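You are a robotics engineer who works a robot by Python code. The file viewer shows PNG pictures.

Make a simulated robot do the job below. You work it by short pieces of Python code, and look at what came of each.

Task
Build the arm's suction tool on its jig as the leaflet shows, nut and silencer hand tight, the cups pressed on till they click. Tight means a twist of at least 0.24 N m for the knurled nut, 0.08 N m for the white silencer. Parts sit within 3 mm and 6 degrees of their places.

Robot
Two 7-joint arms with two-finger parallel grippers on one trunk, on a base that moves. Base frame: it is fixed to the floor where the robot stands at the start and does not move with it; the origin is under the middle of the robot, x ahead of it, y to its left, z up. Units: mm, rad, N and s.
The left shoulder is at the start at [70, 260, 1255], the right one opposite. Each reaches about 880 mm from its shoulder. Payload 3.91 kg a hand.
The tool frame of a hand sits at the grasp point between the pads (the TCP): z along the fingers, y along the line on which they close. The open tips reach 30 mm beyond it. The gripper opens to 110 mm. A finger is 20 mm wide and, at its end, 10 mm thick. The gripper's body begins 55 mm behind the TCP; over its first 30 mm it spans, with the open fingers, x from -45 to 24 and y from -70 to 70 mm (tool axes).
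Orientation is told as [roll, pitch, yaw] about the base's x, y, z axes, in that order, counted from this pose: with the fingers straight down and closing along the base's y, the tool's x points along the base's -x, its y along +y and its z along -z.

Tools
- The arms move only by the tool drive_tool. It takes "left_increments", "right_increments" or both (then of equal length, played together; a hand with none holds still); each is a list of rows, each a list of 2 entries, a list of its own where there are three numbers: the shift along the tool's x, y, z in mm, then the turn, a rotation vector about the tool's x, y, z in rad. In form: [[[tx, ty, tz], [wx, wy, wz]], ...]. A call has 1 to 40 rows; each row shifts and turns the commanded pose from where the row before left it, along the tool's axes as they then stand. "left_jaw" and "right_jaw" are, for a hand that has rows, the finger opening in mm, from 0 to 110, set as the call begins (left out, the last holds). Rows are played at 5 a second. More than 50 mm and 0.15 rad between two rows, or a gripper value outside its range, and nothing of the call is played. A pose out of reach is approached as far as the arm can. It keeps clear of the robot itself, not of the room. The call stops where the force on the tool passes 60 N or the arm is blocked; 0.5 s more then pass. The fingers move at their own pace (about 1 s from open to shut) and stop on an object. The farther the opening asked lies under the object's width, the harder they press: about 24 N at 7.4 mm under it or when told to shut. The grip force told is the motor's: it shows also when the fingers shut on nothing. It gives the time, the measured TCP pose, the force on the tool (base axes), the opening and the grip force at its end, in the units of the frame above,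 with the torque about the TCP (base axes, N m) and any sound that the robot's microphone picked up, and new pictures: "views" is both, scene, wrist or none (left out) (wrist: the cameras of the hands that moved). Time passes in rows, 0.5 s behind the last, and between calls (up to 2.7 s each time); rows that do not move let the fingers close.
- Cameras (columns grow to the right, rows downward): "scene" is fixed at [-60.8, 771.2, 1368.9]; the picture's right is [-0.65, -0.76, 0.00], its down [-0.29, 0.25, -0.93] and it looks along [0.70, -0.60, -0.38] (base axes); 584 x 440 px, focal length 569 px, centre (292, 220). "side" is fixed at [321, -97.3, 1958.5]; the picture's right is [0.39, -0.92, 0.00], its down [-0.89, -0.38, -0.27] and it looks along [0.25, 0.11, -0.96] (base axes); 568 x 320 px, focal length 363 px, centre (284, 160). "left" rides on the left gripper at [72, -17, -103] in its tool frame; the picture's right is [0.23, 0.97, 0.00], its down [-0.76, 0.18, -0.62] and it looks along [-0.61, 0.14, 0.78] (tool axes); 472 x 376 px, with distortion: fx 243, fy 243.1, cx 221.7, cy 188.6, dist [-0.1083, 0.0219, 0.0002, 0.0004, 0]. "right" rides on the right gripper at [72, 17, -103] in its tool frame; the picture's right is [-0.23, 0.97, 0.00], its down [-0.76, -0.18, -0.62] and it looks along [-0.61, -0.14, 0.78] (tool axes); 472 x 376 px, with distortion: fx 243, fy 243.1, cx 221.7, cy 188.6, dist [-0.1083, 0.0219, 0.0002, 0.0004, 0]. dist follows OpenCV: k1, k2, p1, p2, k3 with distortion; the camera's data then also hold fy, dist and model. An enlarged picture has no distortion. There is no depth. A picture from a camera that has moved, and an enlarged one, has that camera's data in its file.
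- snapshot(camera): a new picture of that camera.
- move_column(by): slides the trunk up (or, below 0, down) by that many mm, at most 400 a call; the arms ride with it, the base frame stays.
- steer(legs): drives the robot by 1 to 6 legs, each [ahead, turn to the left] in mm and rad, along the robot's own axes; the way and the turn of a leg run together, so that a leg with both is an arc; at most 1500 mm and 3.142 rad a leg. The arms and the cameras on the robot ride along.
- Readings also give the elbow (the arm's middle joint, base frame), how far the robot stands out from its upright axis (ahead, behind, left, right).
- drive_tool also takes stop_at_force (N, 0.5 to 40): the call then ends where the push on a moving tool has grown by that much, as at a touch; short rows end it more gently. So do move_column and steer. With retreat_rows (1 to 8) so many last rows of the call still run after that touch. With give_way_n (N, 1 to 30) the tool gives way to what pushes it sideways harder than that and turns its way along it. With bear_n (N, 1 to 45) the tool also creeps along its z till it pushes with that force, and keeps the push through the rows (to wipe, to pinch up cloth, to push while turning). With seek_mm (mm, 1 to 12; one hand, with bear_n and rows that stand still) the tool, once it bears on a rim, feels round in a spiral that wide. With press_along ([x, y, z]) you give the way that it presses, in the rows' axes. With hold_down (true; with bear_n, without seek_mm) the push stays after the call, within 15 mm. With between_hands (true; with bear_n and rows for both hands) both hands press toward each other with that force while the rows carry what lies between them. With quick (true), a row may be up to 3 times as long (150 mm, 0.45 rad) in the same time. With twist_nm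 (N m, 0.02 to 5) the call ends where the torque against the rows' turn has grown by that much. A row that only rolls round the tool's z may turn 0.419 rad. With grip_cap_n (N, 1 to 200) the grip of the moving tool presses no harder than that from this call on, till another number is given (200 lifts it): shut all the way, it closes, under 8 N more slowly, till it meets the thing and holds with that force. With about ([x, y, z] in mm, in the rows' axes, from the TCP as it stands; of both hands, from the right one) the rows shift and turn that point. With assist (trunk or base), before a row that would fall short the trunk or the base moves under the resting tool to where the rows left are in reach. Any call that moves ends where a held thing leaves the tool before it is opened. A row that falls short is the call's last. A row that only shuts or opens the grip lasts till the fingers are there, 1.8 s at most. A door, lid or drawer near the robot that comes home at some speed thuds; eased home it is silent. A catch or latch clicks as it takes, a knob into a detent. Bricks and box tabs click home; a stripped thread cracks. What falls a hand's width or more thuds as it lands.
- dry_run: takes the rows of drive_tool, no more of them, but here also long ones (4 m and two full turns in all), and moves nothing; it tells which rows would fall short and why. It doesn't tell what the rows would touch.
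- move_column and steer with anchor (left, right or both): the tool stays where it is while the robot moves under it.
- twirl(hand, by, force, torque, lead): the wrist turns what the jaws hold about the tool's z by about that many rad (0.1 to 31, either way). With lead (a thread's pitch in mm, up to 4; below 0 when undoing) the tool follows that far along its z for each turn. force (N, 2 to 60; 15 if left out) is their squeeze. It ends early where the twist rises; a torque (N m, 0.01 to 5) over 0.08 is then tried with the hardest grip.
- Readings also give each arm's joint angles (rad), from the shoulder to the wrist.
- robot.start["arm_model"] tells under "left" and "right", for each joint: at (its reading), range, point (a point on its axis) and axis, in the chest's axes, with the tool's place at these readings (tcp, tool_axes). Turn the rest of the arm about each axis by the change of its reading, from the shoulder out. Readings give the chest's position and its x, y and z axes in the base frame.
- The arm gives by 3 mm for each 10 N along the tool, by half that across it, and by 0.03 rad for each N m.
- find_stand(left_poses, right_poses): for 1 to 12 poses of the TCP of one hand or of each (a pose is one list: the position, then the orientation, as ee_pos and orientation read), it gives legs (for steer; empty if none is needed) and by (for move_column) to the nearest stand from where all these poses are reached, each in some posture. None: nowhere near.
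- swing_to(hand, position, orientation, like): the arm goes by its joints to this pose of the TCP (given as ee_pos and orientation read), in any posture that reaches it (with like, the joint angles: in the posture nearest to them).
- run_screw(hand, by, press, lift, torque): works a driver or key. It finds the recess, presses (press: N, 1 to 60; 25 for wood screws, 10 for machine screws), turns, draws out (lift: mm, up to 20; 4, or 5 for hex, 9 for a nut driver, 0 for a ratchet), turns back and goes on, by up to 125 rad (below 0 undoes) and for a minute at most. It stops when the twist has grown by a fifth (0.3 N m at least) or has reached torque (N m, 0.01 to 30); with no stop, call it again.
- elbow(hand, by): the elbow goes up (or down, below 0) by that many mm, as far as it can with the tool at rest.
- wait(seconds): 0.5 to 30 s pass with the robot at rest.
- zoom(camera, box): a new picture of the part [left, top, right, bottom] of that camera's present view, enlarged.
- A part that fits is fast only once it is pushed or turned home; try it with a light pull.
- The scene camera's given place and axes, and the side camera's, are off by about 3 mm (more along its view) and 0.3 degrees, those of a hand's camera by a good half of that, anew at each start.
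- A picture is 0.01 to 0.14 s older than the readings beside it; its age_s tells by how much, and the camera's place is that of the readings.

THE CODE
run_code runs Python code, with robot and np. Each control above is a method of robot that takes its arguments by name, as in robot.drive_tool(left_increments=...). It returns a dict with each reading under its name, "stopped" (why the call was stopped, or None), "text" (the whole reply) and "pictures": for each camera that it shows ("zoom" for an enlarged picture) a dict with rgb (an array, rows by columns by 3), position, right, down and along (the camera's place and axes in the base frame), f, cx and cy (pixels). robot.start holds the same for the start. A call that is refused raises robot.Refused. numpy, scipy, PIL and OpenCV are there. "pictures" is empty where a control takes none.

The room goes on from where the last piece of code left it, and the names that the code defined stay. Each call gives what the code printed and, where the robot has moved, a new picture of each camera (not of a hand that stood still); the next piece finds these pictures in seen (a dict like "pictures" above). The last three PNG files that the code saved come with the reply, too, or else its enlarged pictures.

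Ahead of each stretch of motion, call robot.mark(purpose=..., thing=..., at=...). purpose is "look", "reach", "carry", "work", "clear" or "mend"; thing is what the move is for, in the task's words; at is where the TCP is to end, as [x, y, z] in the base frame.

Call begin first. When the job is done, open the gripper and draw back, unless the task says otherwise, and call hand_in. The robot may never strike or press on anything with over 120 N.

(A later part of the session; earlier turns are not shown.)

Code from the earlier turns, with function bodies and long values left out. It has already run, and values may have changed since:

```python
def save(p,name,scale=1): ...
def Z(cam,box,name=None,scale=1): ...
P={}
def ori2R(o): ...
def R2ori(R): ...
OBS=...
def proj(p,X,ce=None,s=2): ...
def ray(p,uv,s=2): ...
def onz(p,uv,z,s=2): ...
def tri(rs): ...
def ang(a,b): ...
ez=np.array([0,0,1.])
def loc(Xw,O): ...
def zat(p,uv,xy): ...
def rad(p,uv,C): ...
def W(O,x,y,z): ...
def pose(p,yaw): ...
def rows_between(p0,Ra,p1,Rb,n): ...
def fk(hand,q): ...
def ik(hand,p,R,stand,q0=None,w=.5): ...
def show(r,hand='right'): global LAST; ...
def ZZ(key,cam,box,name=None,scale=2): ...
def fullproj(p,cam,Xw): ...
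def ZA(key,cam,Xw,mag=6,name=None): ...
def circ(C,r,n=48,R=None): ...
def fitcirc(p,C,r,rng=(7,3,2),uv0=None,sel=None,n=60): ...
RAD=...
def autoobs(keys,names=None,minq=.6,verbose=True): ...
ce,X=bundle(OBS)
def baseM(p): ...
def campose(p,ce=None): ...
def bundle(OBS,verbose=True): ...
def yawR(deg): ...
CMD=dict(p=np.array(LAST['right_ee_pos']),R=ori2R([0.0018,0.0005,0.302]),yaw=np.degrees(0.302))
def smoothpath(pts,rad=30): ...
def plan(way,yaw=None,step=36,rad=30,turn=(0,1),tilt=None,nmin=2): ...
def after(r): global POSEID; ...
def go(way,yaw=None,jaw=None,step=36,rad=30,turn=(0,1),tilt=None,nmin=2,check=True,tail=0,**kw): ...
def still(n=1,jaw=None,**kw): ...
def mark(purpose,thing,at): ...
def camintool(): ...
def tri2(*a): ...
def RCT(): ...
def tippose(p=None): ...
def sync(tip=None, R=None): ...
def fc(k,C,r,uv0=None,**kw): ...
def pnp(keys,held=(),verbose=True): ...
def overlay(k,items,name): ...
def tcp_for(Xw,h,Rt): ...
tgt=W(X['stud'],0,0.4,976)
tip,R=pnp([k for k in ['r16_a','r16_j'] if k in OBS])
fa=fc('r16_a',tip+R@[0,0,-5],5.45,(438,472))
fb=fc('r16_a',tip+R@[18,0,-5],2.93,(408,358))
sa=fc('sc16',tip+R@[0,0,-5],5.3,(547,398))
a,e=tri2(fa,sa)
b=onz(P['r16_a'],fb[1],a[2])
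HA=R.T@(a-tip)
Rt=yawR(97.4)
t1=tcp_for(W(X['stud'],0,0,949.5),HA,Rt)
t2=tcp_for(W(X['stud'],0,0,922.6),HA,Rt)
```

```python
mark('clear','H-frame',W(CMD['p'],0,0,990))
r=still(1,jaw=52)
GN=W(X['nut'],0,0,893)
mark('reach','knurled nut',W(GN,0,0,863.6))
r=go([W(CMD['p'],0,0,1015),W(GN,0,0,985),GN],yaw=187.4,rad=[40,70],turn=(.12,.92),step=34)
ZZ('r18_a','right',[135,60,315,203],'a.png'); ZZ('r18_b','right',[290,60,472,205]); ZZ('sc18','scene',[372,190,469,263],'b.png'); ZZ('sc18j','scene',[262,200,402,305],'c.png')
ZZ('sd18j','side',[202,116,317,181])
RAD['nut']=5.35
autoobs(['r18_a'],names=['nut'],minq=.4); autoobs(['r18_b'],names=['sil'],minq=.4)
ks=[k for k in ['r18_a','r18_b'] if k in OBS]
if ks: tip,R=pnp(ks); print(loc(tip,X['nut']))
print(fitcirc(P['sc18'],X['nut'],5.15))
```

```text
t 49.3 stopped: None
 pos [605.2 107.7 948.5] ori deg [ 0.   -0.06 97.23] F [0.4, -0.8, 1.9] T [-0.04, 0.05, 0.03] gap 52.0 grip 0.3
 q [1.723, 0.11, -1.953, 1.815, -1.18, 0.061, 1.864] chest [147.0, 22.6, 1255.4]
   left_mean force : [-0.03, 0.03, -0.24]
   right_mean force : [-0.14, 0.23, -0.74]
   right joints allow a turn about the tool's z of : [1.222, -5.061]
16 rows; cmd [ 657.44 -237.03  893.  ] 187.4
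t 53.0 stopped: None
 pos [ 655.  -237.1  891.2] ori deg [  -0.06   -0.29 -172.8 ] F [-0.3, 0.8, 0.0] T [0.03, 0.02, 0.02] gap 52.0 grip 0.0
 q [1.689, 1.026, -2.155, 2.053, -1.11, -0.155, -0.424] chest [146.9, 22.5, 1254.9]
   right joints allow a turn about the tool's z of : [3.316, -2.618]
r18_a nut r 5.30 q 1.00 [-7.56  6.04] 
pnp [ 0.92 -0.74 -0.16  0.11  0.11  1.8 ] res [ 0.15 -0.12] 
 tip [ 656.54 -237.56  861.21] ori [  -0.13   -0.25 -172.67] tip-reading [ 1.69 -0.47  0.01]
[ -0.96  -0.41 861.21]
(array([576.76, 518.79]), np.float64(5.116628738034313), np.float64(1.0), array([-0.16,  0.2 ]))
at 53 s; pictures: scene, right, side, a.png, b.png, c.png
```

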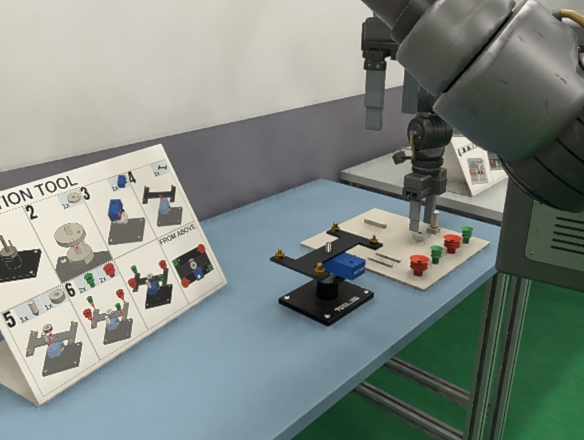

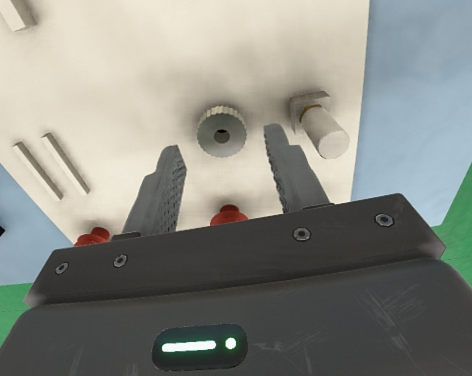

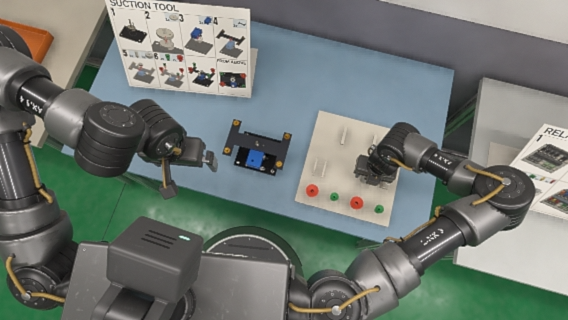

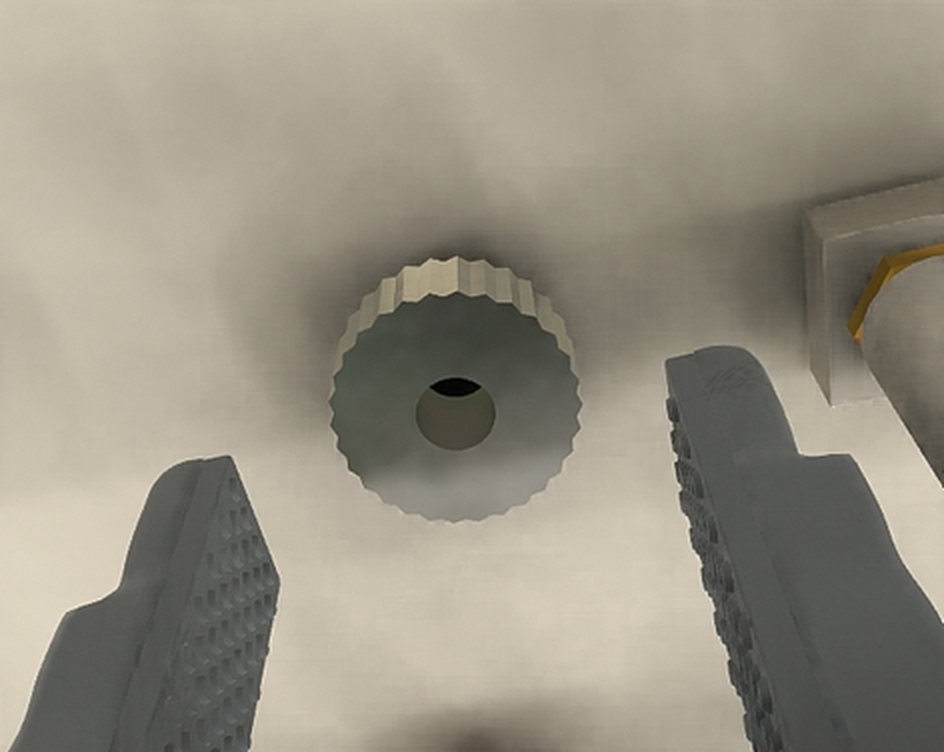

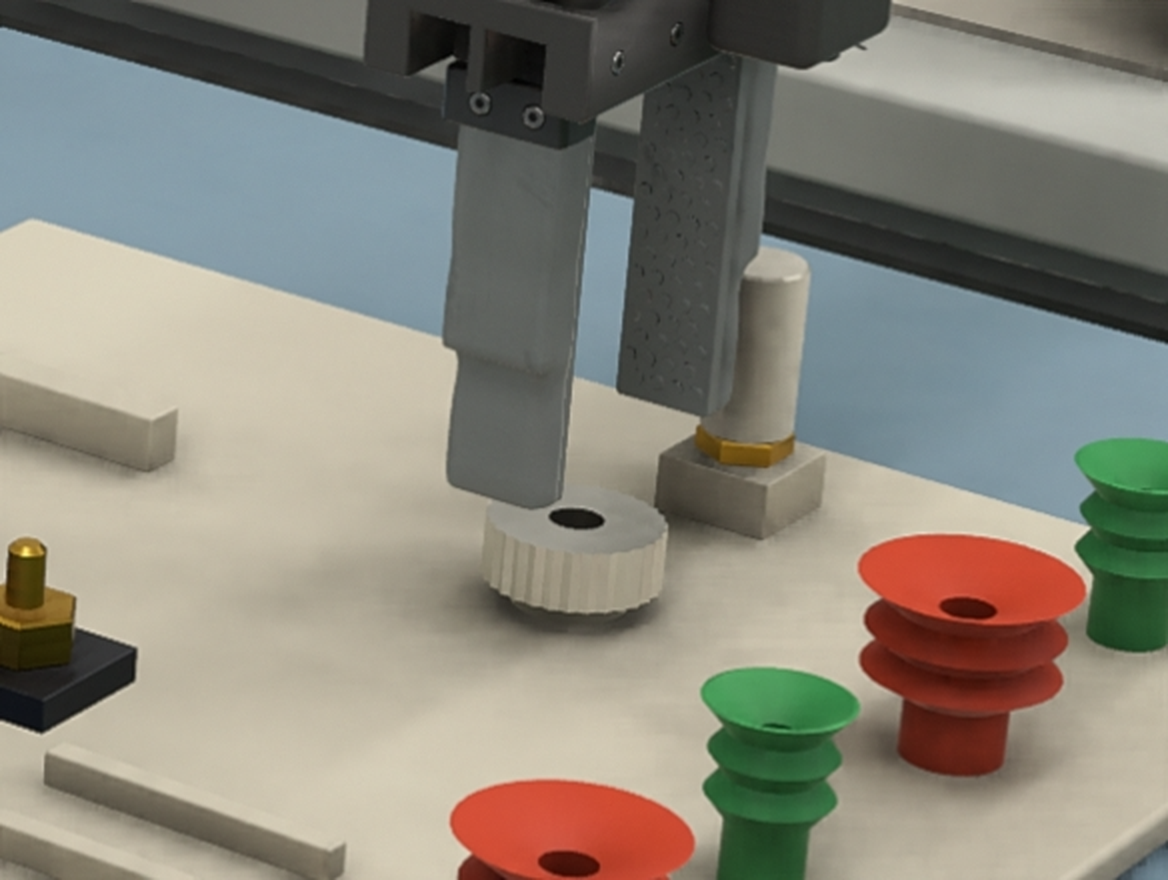

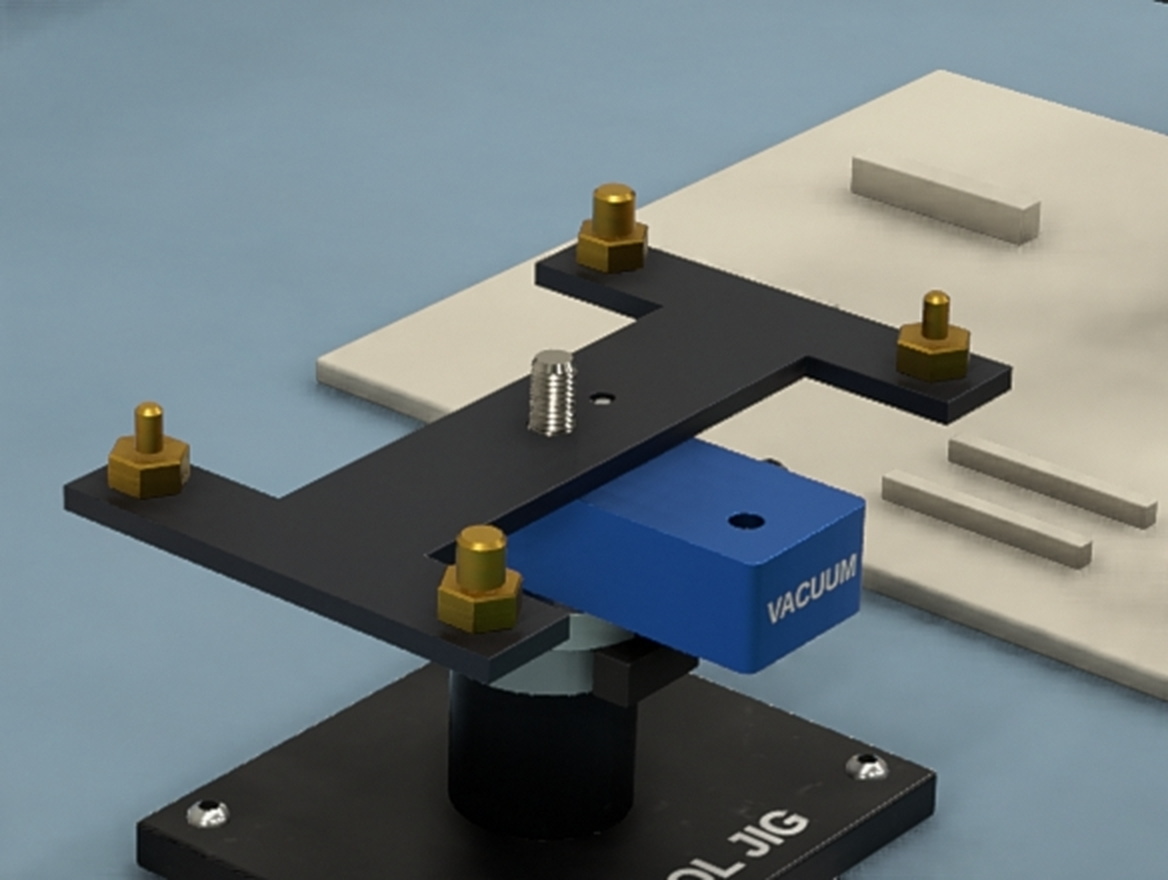

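```python
g=(52+1.5)/2
OBS['r18_b']={'sil':tuple(fitcirc(P['r18_b'],X['sil'],9,rng=(8,3,2))[0])}; print(fitcirc(P['r18_b'],X['sil'],9,rng=(8,3,2)))
tip,R=pnp(['r18_a'],[(('sc18',np.array((617,391))),np.array([9.8,g,0])),(('sc18',np.array((704,416))),np.array([-9.8,g,0]))]); OBS.pop('r18_b')
print(loc(tip,X['nut']))
a=onz(P['sc18'],(575,553),X['nut'][2]); print('nut underside',zat(P['sc18'],(571,612),a))
sync(tip,R)
GN=W(X['nut'],0,0,865)
mark('reach','knurled nut',GN)
r=go([GN],yaw=187.4,step=8,jaw=45)
ZZ('r19_a','right',[135,60,315,203])
autoobs(['r19_a'],names=['nut'],minq=.4); tip,R=pnp(['r19_a']); e=loc(tip,X['nut']); print(e)
if abs(e[0])<1.0 and abs(e[1])<2 and abs(e[2]-835)<1.6: r=still(1,jaw=0)
ZZ('r20_a','right',[135,60,315,203],'a.png'); ZZ('sc20','scene',[372,190,469,263],'b.png')
```

```text
(array([204.  , 464.69]), np.float64(8.395996803903504), np.float64(0.7166666666666667), array([0.54, 0.1 ]))
pnp [ 0.88 -0.75 -0.36  0.03  0.1   1.83] res [ 0.49  0.24 -2.04 -0.67  2.71  0.53] 
 tip [ 656.67 -237.54  861.37] ori [  -0.13   -0.26 -172.67] tip-reading [ 1.82 -0.45  0.17]
[ -0.83  -0.4  861.37]
nut underside 833.4992069180211
tip [ 656.67 -237.54  861.37] ori [  -0.13   -0.26 -172.67]
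6 rows; cmd [ 657.44 -237.03  865.  ] 187.4
t 54.4 stopped: None
 pos [ 657.1 -236.7  864.2] ori deg [  -0.06    0.46 -172.75] F [-0.3, -0.4, 0.2] T [-0.02, 0.02, 0.01] gap 44.8 grip 0.0
 q [1.62, 1.012, -2.159, 2.012, -1.054, -0.206, -0.454] chest [147.1, 22.4, 1254.9]
   right joints allow a turn about the tool's z of : [3.491, -2.618]
r19_a nut r 5.33 q 1.00 [-1.38 -0.74] 
pnp [ 0.22  0.19  0.02  0.7  -0.46  0.44] res [0.03 0.03] 
 tip [ 658.17 -236.94  836.51] ori [  -0.06    0.39 -172.69] tip-reading [ 0.84 -0.3   2.31]
[  0.74  -0.   836.51]
t 55.5 stopped: None
 pos [ 656.8 -236.5  864.1] ori deg [  -0.06    0.46 -172.75] F [-0.1, 0.9, 1.4] T [-0.01, -0.01, 0.04] gap 33.3 grip 23.6
 q [1.62, 1.012, -2.159, 2.014, -1.052, -0.206, -0.454] chest [146.9, 22.4, 1254.9]
   left_mean force : [-0.06, -0.02, -0.3]
   right_mean force : [-0.16, 0.01, 0.27]
   right joints allow a turn about the tool's z of : [3.491, -2.618]
at 56 s; pictures: scene, right, side, a.png, b.png
```

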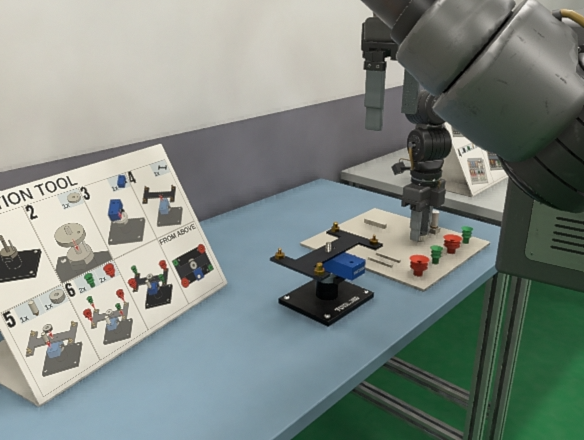

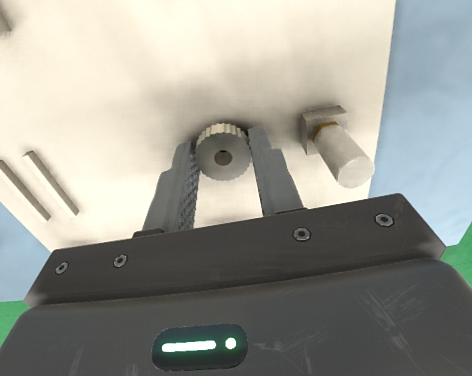

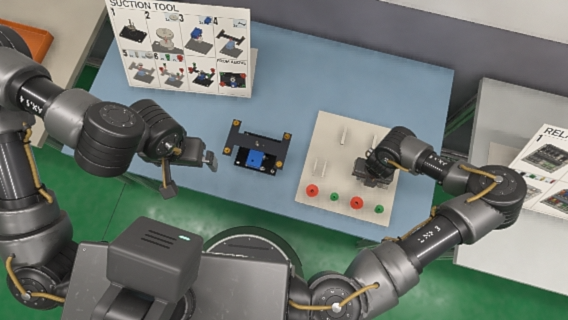

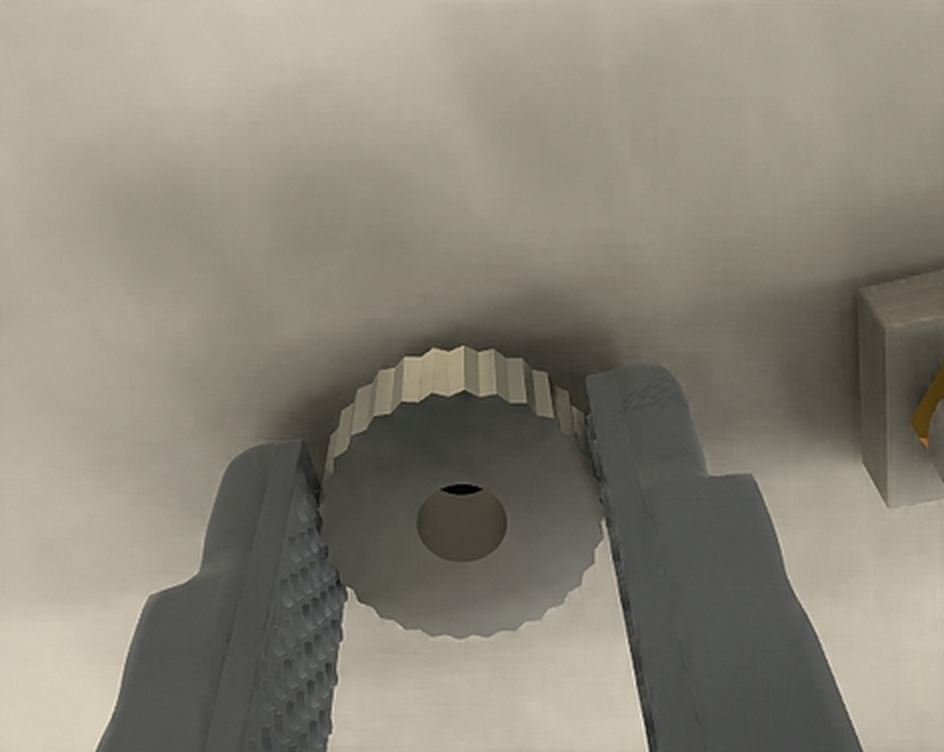

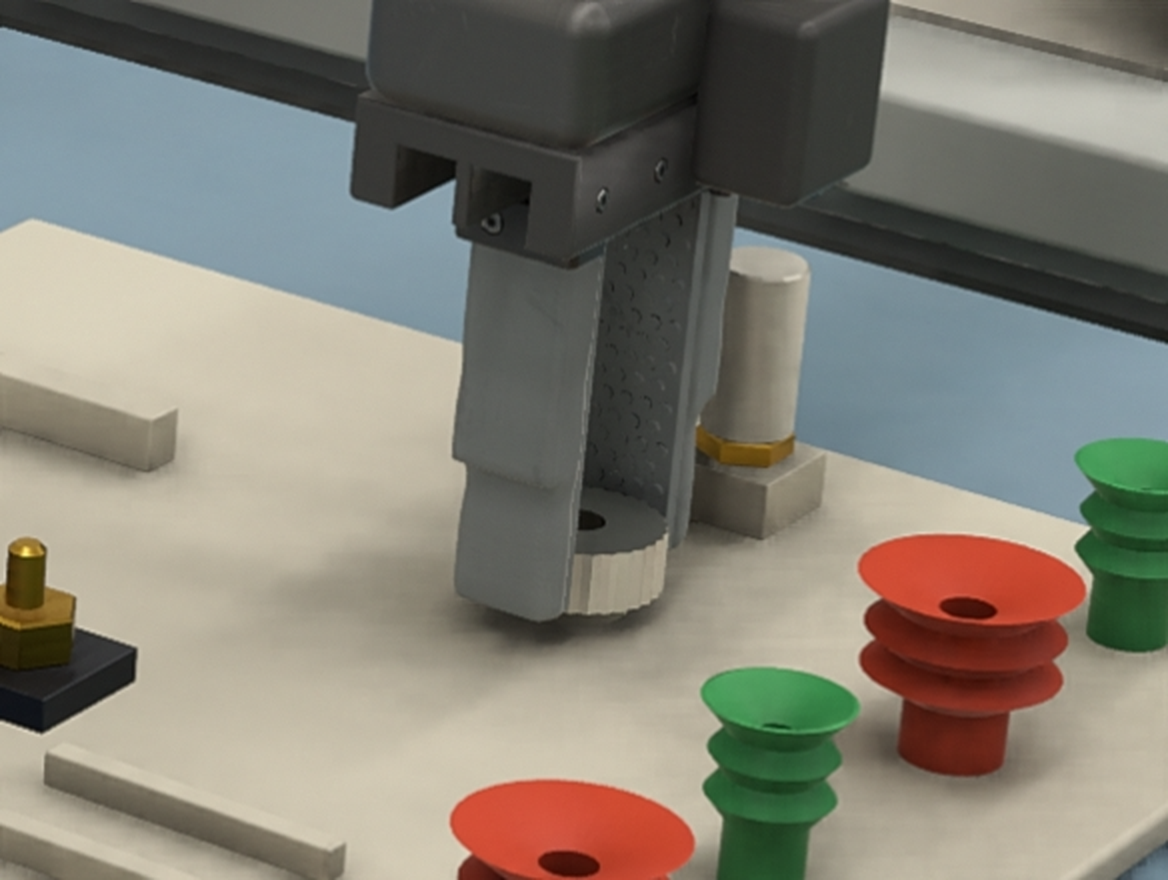

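```python
sync(tip,R)
tgt=W(X['stud'],0,0,982)
mark('carry','knurled nut',W(tgt,0,0,972))
r=go([W(CMD['p'],0,0,1010),W(tgt,0,0,1010),tgt],yaw=320,rad=[90,40],turn=(.1,.93),step=34)
ZZ('r21_a','right',[135,60,315,203],'a.png'); ZZ('r21_j','right',[85,0,365,190],'c.png'); ZZ('sc21','scene',[287,205,384,278],'b.png')
```

```text
tip [ 658.17 -236.94  836.51] ori [  -0.06    0.39 -172.69]
22 rows; cmd [606.62 107.1  982.  ] 320
t 60.4 stopped: None
 pos [605.1 107.3 979.3] ori deg [ -0.17   0.17 -39.76] F [-0.2, 0.8, -1.3] T [-0.03, 0.03, 0.02] gap 33.3 grip 23.5
 q [1.822, 0.106, -1.976, 1.854, -1.141, 0.14, -1.988] chest [146.8, 22.6, 1255.7]
   right joints allow a turn about the tool's z of : [5.061, -1.047]
at 60 s; pictures: scene, right, side, a.png, c.png, b.png
```

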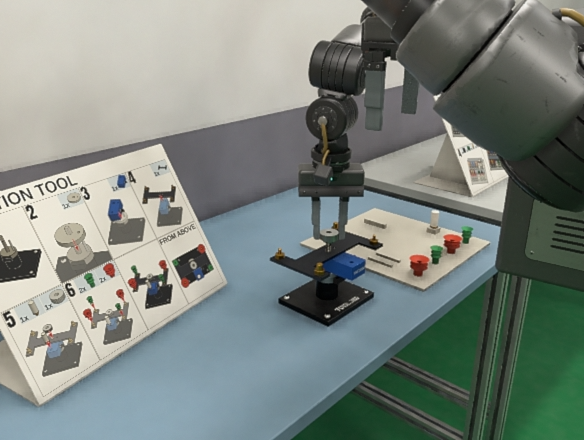

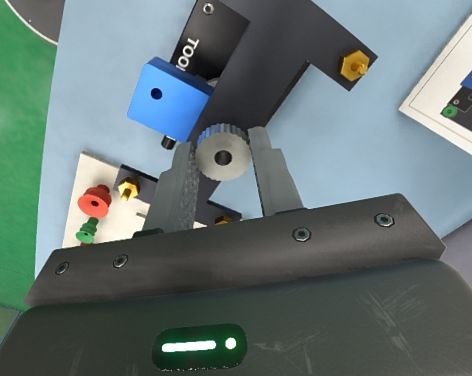

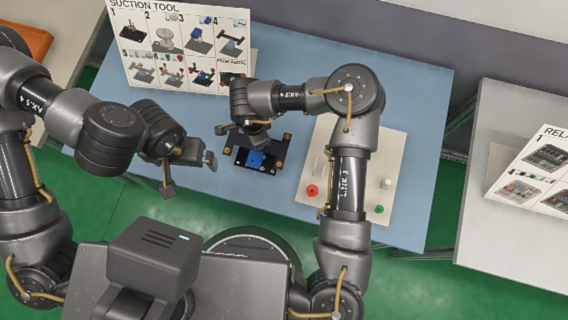

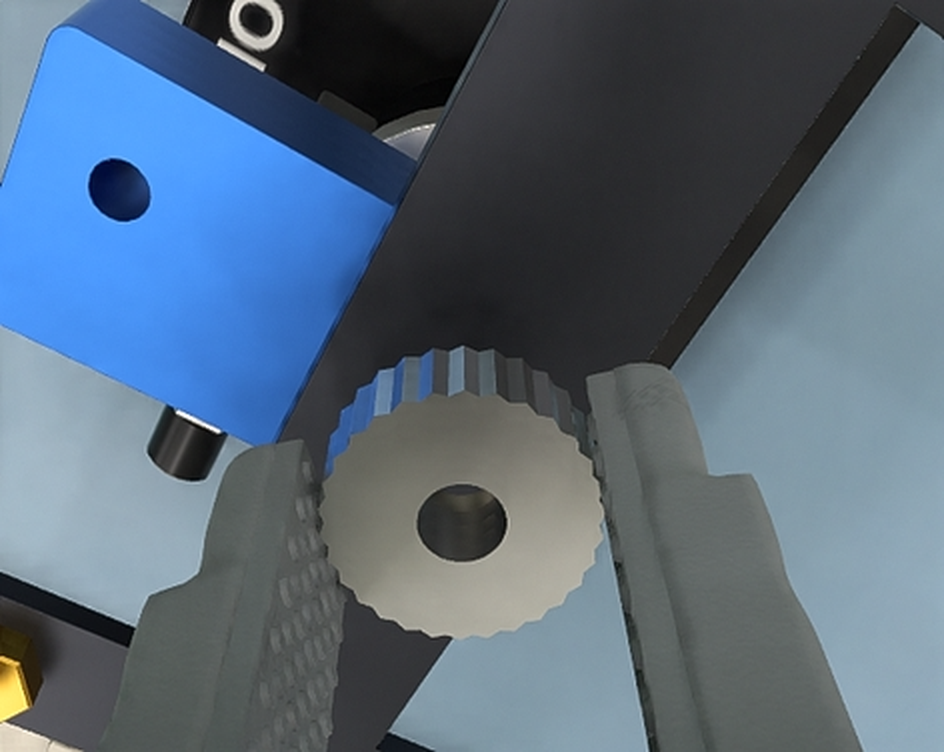

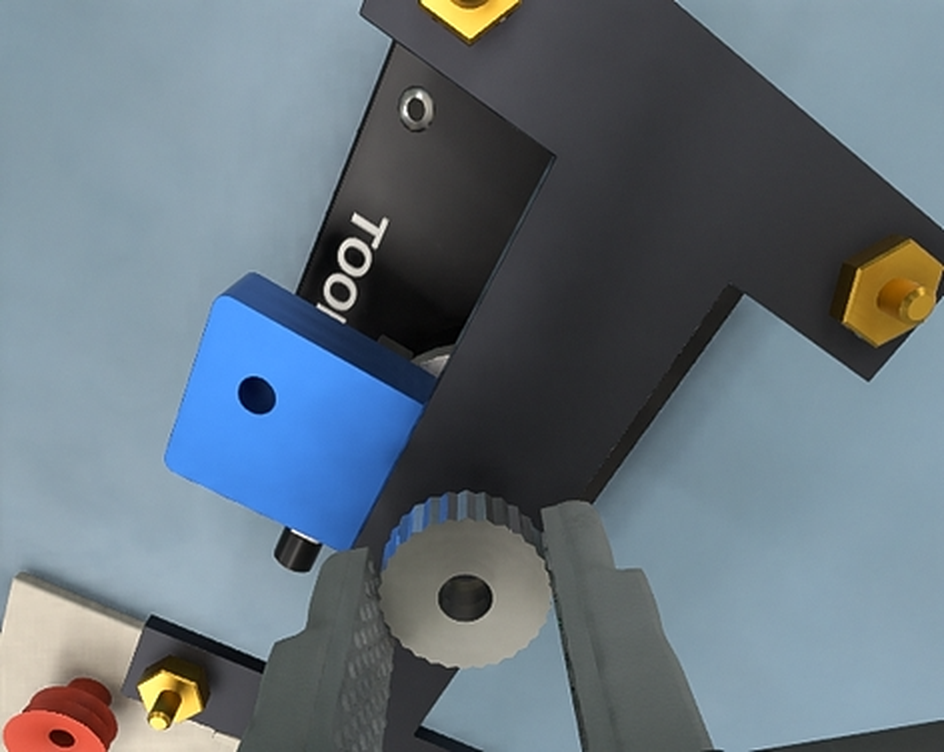

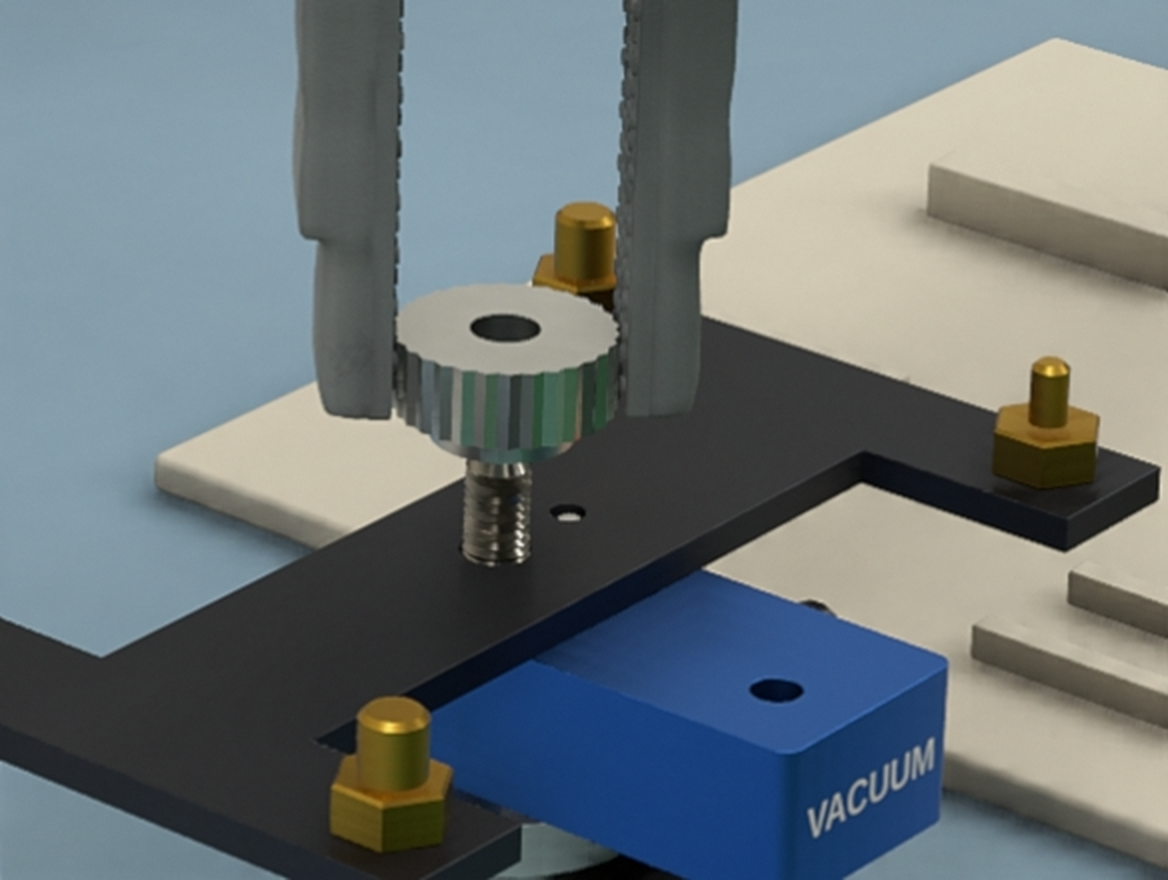

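```python
autoobs(['r21_j'],names=['sFL','r1h']); autoobs(['r21_a'],names=['J2'])
tip,R=pnp([k for k in ['r21_a','r21_j'] if k in OBS])
fa=fc('r21_a',tip+R@[0,0,-10],5.35,(462,523)); sa=fc('sc21',tip+R@[0,0,-10],5.2,(505,327))
a,e=tri2(fa,sa); HA=R.T@(a-tip); print(a,e,HA,a-X['stud'])
assert np.linalg.norm((a-X['stud'])[:2])<3
sync(tip,R); Rt=yawR(320)
t1=tcp_for(W(X['stud'],0,0,a[2]-1),HA,Rt); t2=tcp_for(W(X['stud'],0,0,944),HA,Rt)
mark('carry','knurled nut',t2)
r=go([t1,t2],yaw=320,step=1.5,rad=1,stop_at_force=3)
ZZ('r22_a','right',[135,60,315,203],'a.png'); ZZ('r22_j','right',[85,0,365,190]); ZZ('sc22','scene',[287,205,384,278],'b.png')
```

```text
r21_j sFL r 2.39 q 1.00 [-2.71 -4.51] 
r21_j r1h r 4.97 q 0.85 [-1.75 -0.97] 
r21_a J2 r 4.06 q 1.00 [-5.61 -6.27] 
pnp [ 0.66  0.69  0.74  0.57 -0.75  0.38] res [-0.08 -0.14  0.48  0.54 -0.14 -0.04] 
 tip [605.98 107.59 951.02] ori [ -0.13   0.04 -39.72] tip-reading [1.01 0.3  1.72]
   r21_a [462.   524.09] r 5.30 q 1.00
   sc21 [505.4  328.34] r 5.22 q 1.00
[606.35 107.12 960.85] [0.07, 0.07] [-0.58 -0.15 -9.83] [-0.27  0.02 20.52]
tip [605.98 107.59 951.02] ori [ -0.13   0.04 -39.72]
14 rows; cmd [606.27 107.58 964.17] 320
t 63.3 stopped: stopped in row 12 (right hand): the force on the tool changed by as much as was asked; the commanded pose now lies on the row's line, as far along as the tool got
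 pos [604.7 107.6 966.1] ori deg [ -0.17   0.17 -39.76] F [0.2, -0.1, 0.8] T [0.03, 0.01, 0.02] gap 33.3 grip 23.8
 q [1.796, 0.101, -1.99, 1.841, -1.133, 0.117, -1.997] chest [146.8, 22.6, 1255.7]
   right joints allow a turn about the tool's z of : [5.061, -1.047]
   stopped in row 12 (right hand) : the force on the tool changed by as much as was asked; the commanded pose now lies on the row's line, as far along as the tool got
at 63 s; pictures: scene, right, side, a.png, b.png
```

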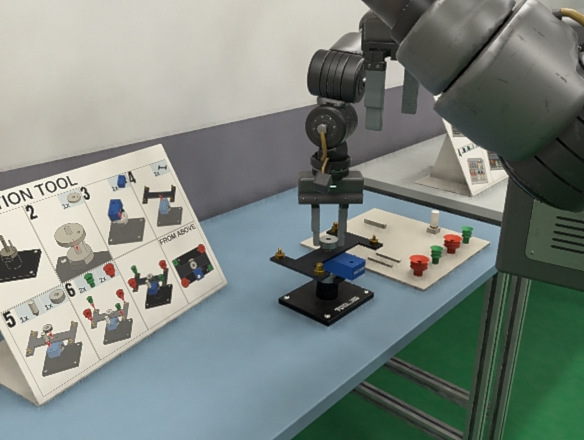

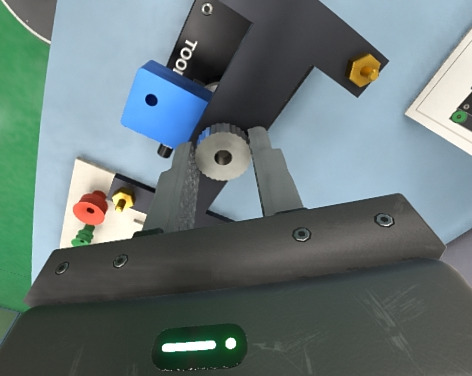

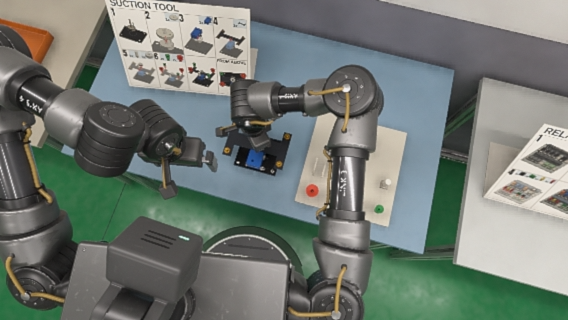

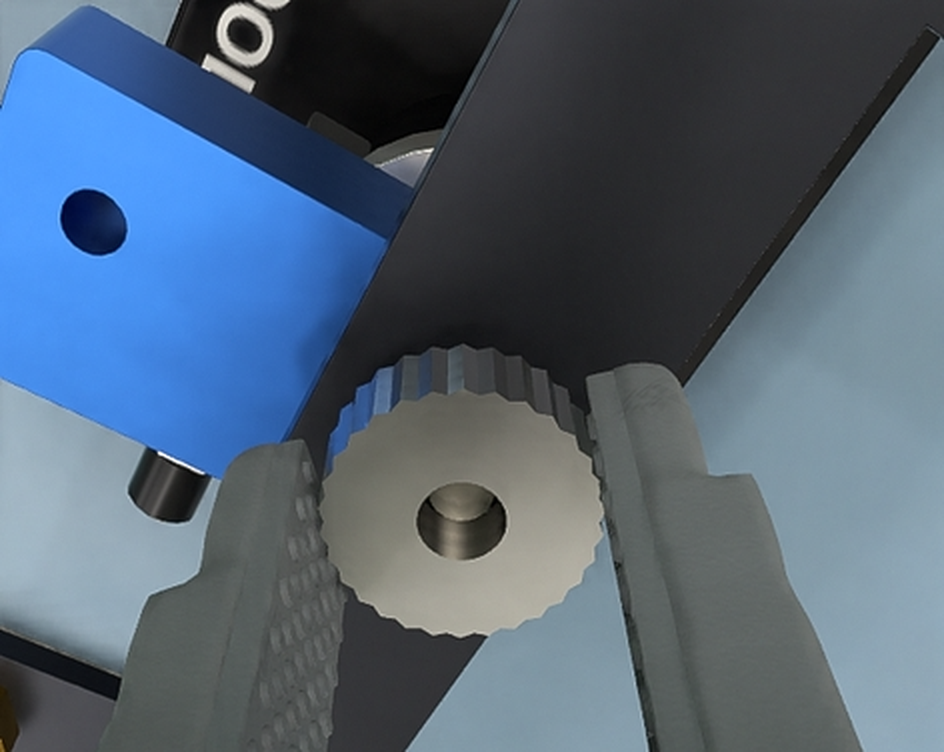

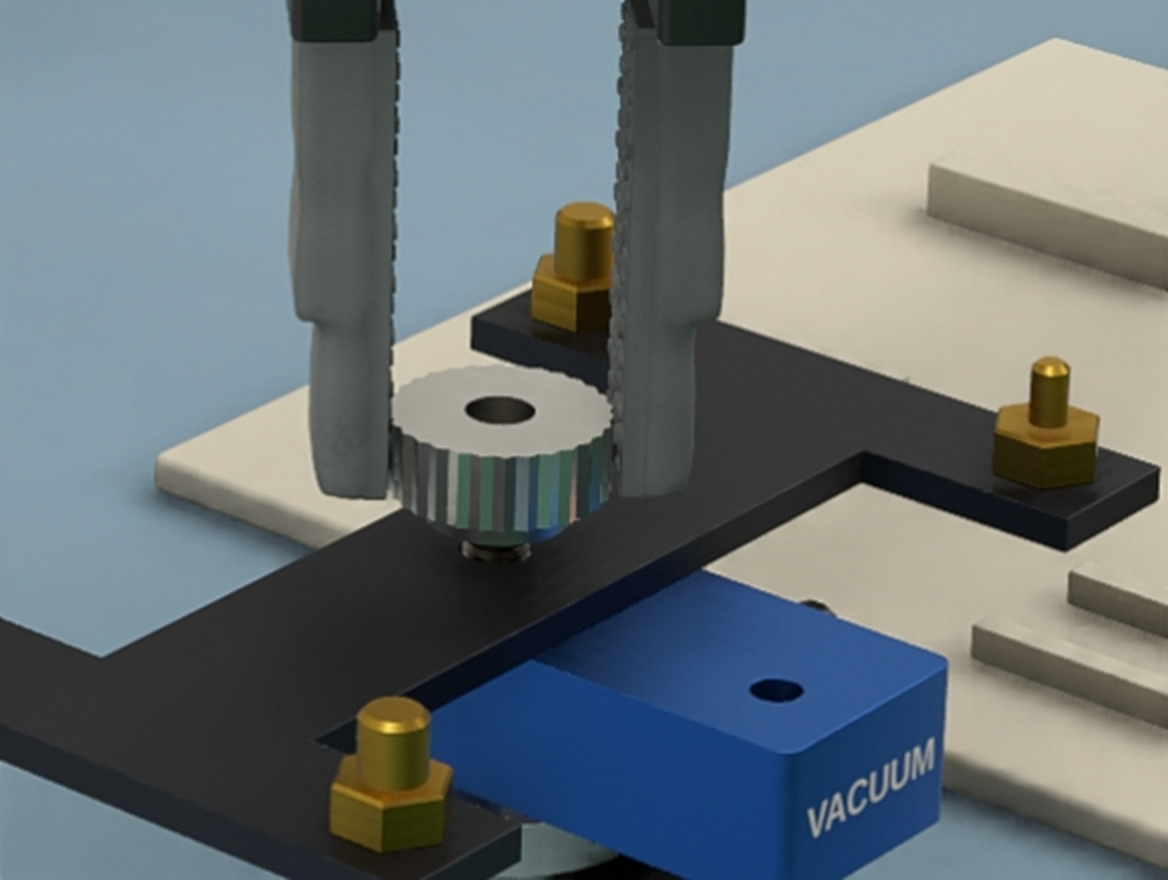

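```python
def nutz(k):
    best=None
    for z in np.arange(939,950,1.):
        f=fitcirc(P[k],W(X['stud'],0,0,z),5.2,rng=(3,2))
        if f is not None and abs(f[1]-5.2)<.4 and (best is None or f[2]>best[2]): best=f
    return (rad(P[k],best[0],X['stud']),best[1:3]) if best else None
print(nutz('sc22'))
mark('work','knurled nut',W(X['stud'],0,0,961))
r=after(robot.twirl(hand='right',by=10,force=20,torque=0.36,lead=1.5))
ZZ('r23_a','right',[135,60,315,203],'a.png'); ZZ('sc23','scene',[287,205,384,278],'b.png'); print(nutz('sc23'))
```

```text
((np.float64(-0.14351742433894268), np.float64(947.4234837925454)), (np.float64(5.1569952152425), np.float64(1.0)))
t 82.2 stopped: None
 pos [605.  107.4 965.1] ori deg [  0.     0.4  106.28] F [0.0, -0.5, -0.3] T [-0.04, 0.0, 0.02] gap 51.4 grip 0.0
 q [1.588, 0.15, -1.689, 1.794, -1.461, -0.009, 1.663] chest [147.2, 22.6, 1255.6]
   left_mean force : [-0.12, 0.43, -0.05]
   right_mean force : [-0.79, 0.2, 0.06]
   fingers rolled : 10.001
   strokes : 4
((np.float64(-0.1770655616415603), np.float64(945.0256639741735)), (np.float64(5.205245404217238), np.float64(1.0)))
at 82 s; pictures: scene, right, side, a.png, b.png
```

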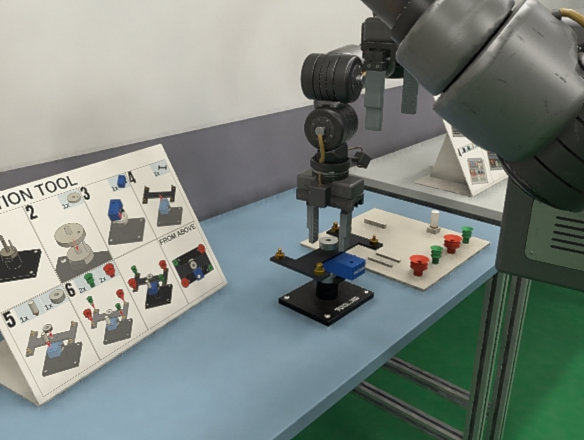

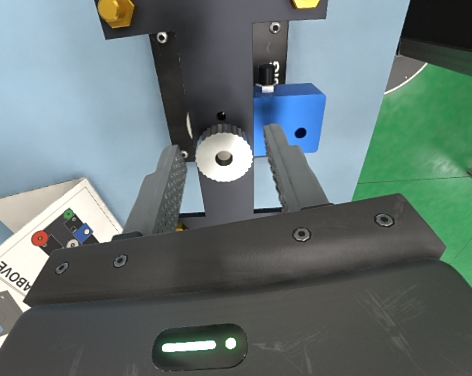

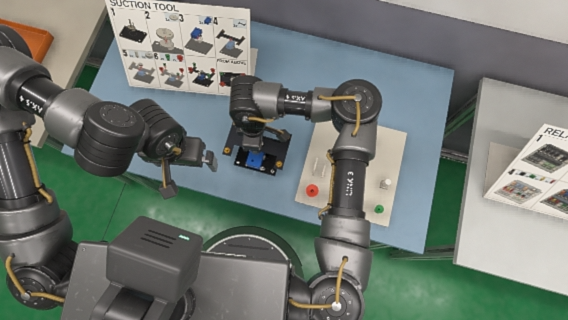

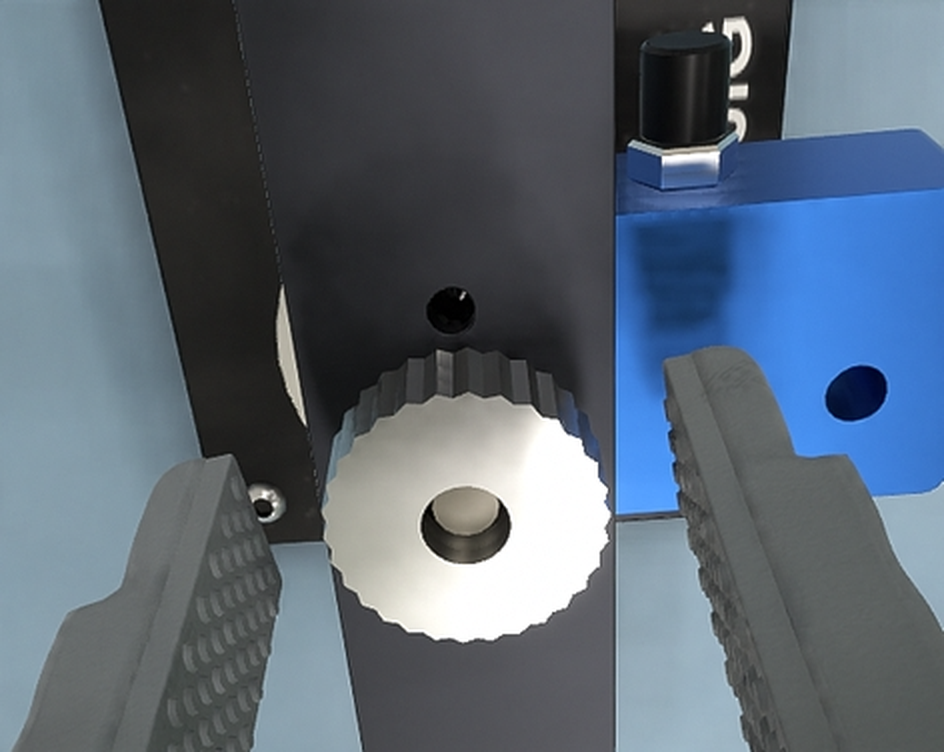

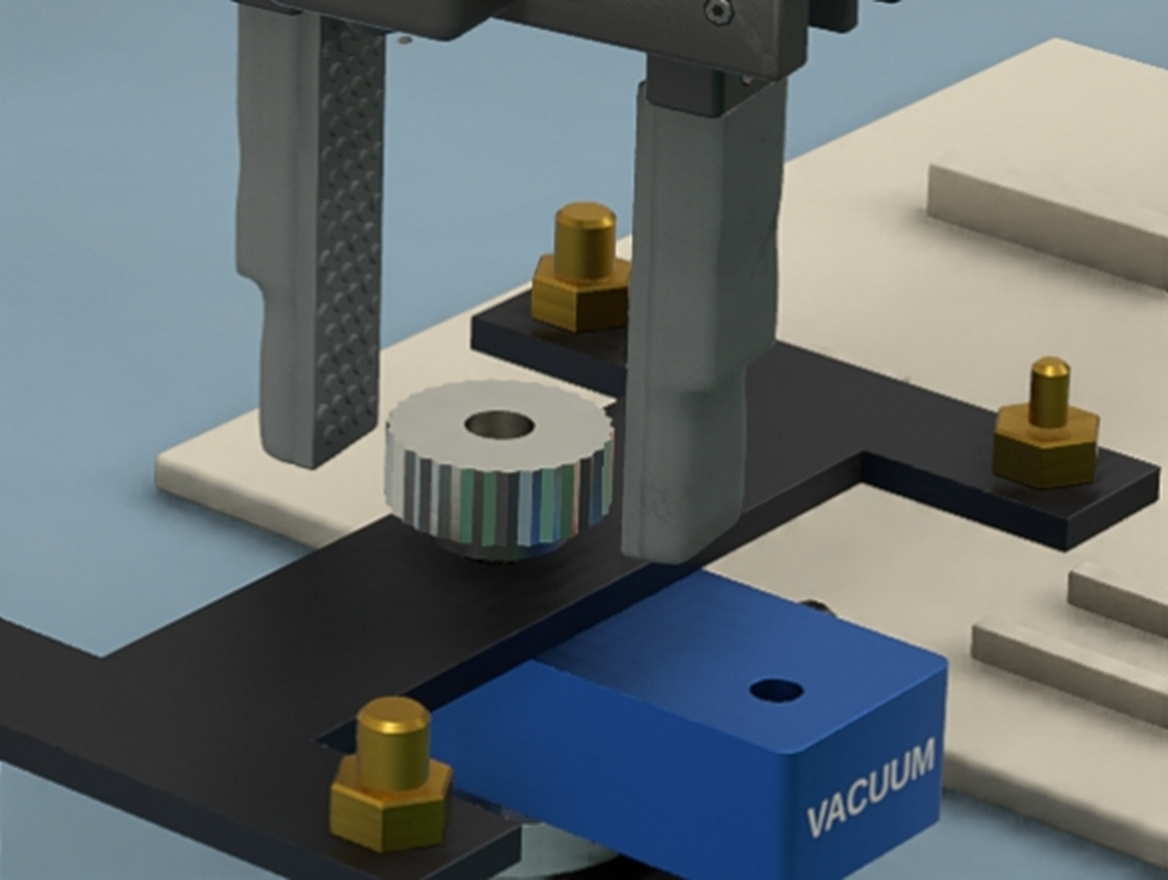

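```python
mark('work','knurled nut',W(X['stud'],0,0,961))
r=after(robot.twirl(hand='right',by=24,force=20,torque=0.36,lead=1.5))
ZZ('r24_a','right',[135,60,315,203],'a.png'); ZZ('sc24','scene',[287,205,384,278],'b.png'); print(nutz('sc24'))
```

```text
t 123.1 stopped: the twist at the wrist rose to the torque asked for
 pos [606.6 108.  959.1] ori deg [  0.4    0.46 172.23] F [0.4, 0.6, 0.2] T [0.01, 0.05, -0.01] gap 51.4 grip 0.0
 q [1.606, 0.141, -1.735, 1.796, -1.419, -0.005, 0.52] chest [147.0, 22.6, 1255.6]
   left_mean force : [0.0, 0.16, -0.11]
   right_mean force : [-0.55, -0.28, 0.3]
   fingers rolled : 15.481
   strokes : 7
((np.float64(-0.15322032337751018), np.float64(941.3332663763822)), (np.float64(5.233792831789193), np.float64(1.0)))
at 123 s; pictures: scene, right, side, a.png, b.png
```

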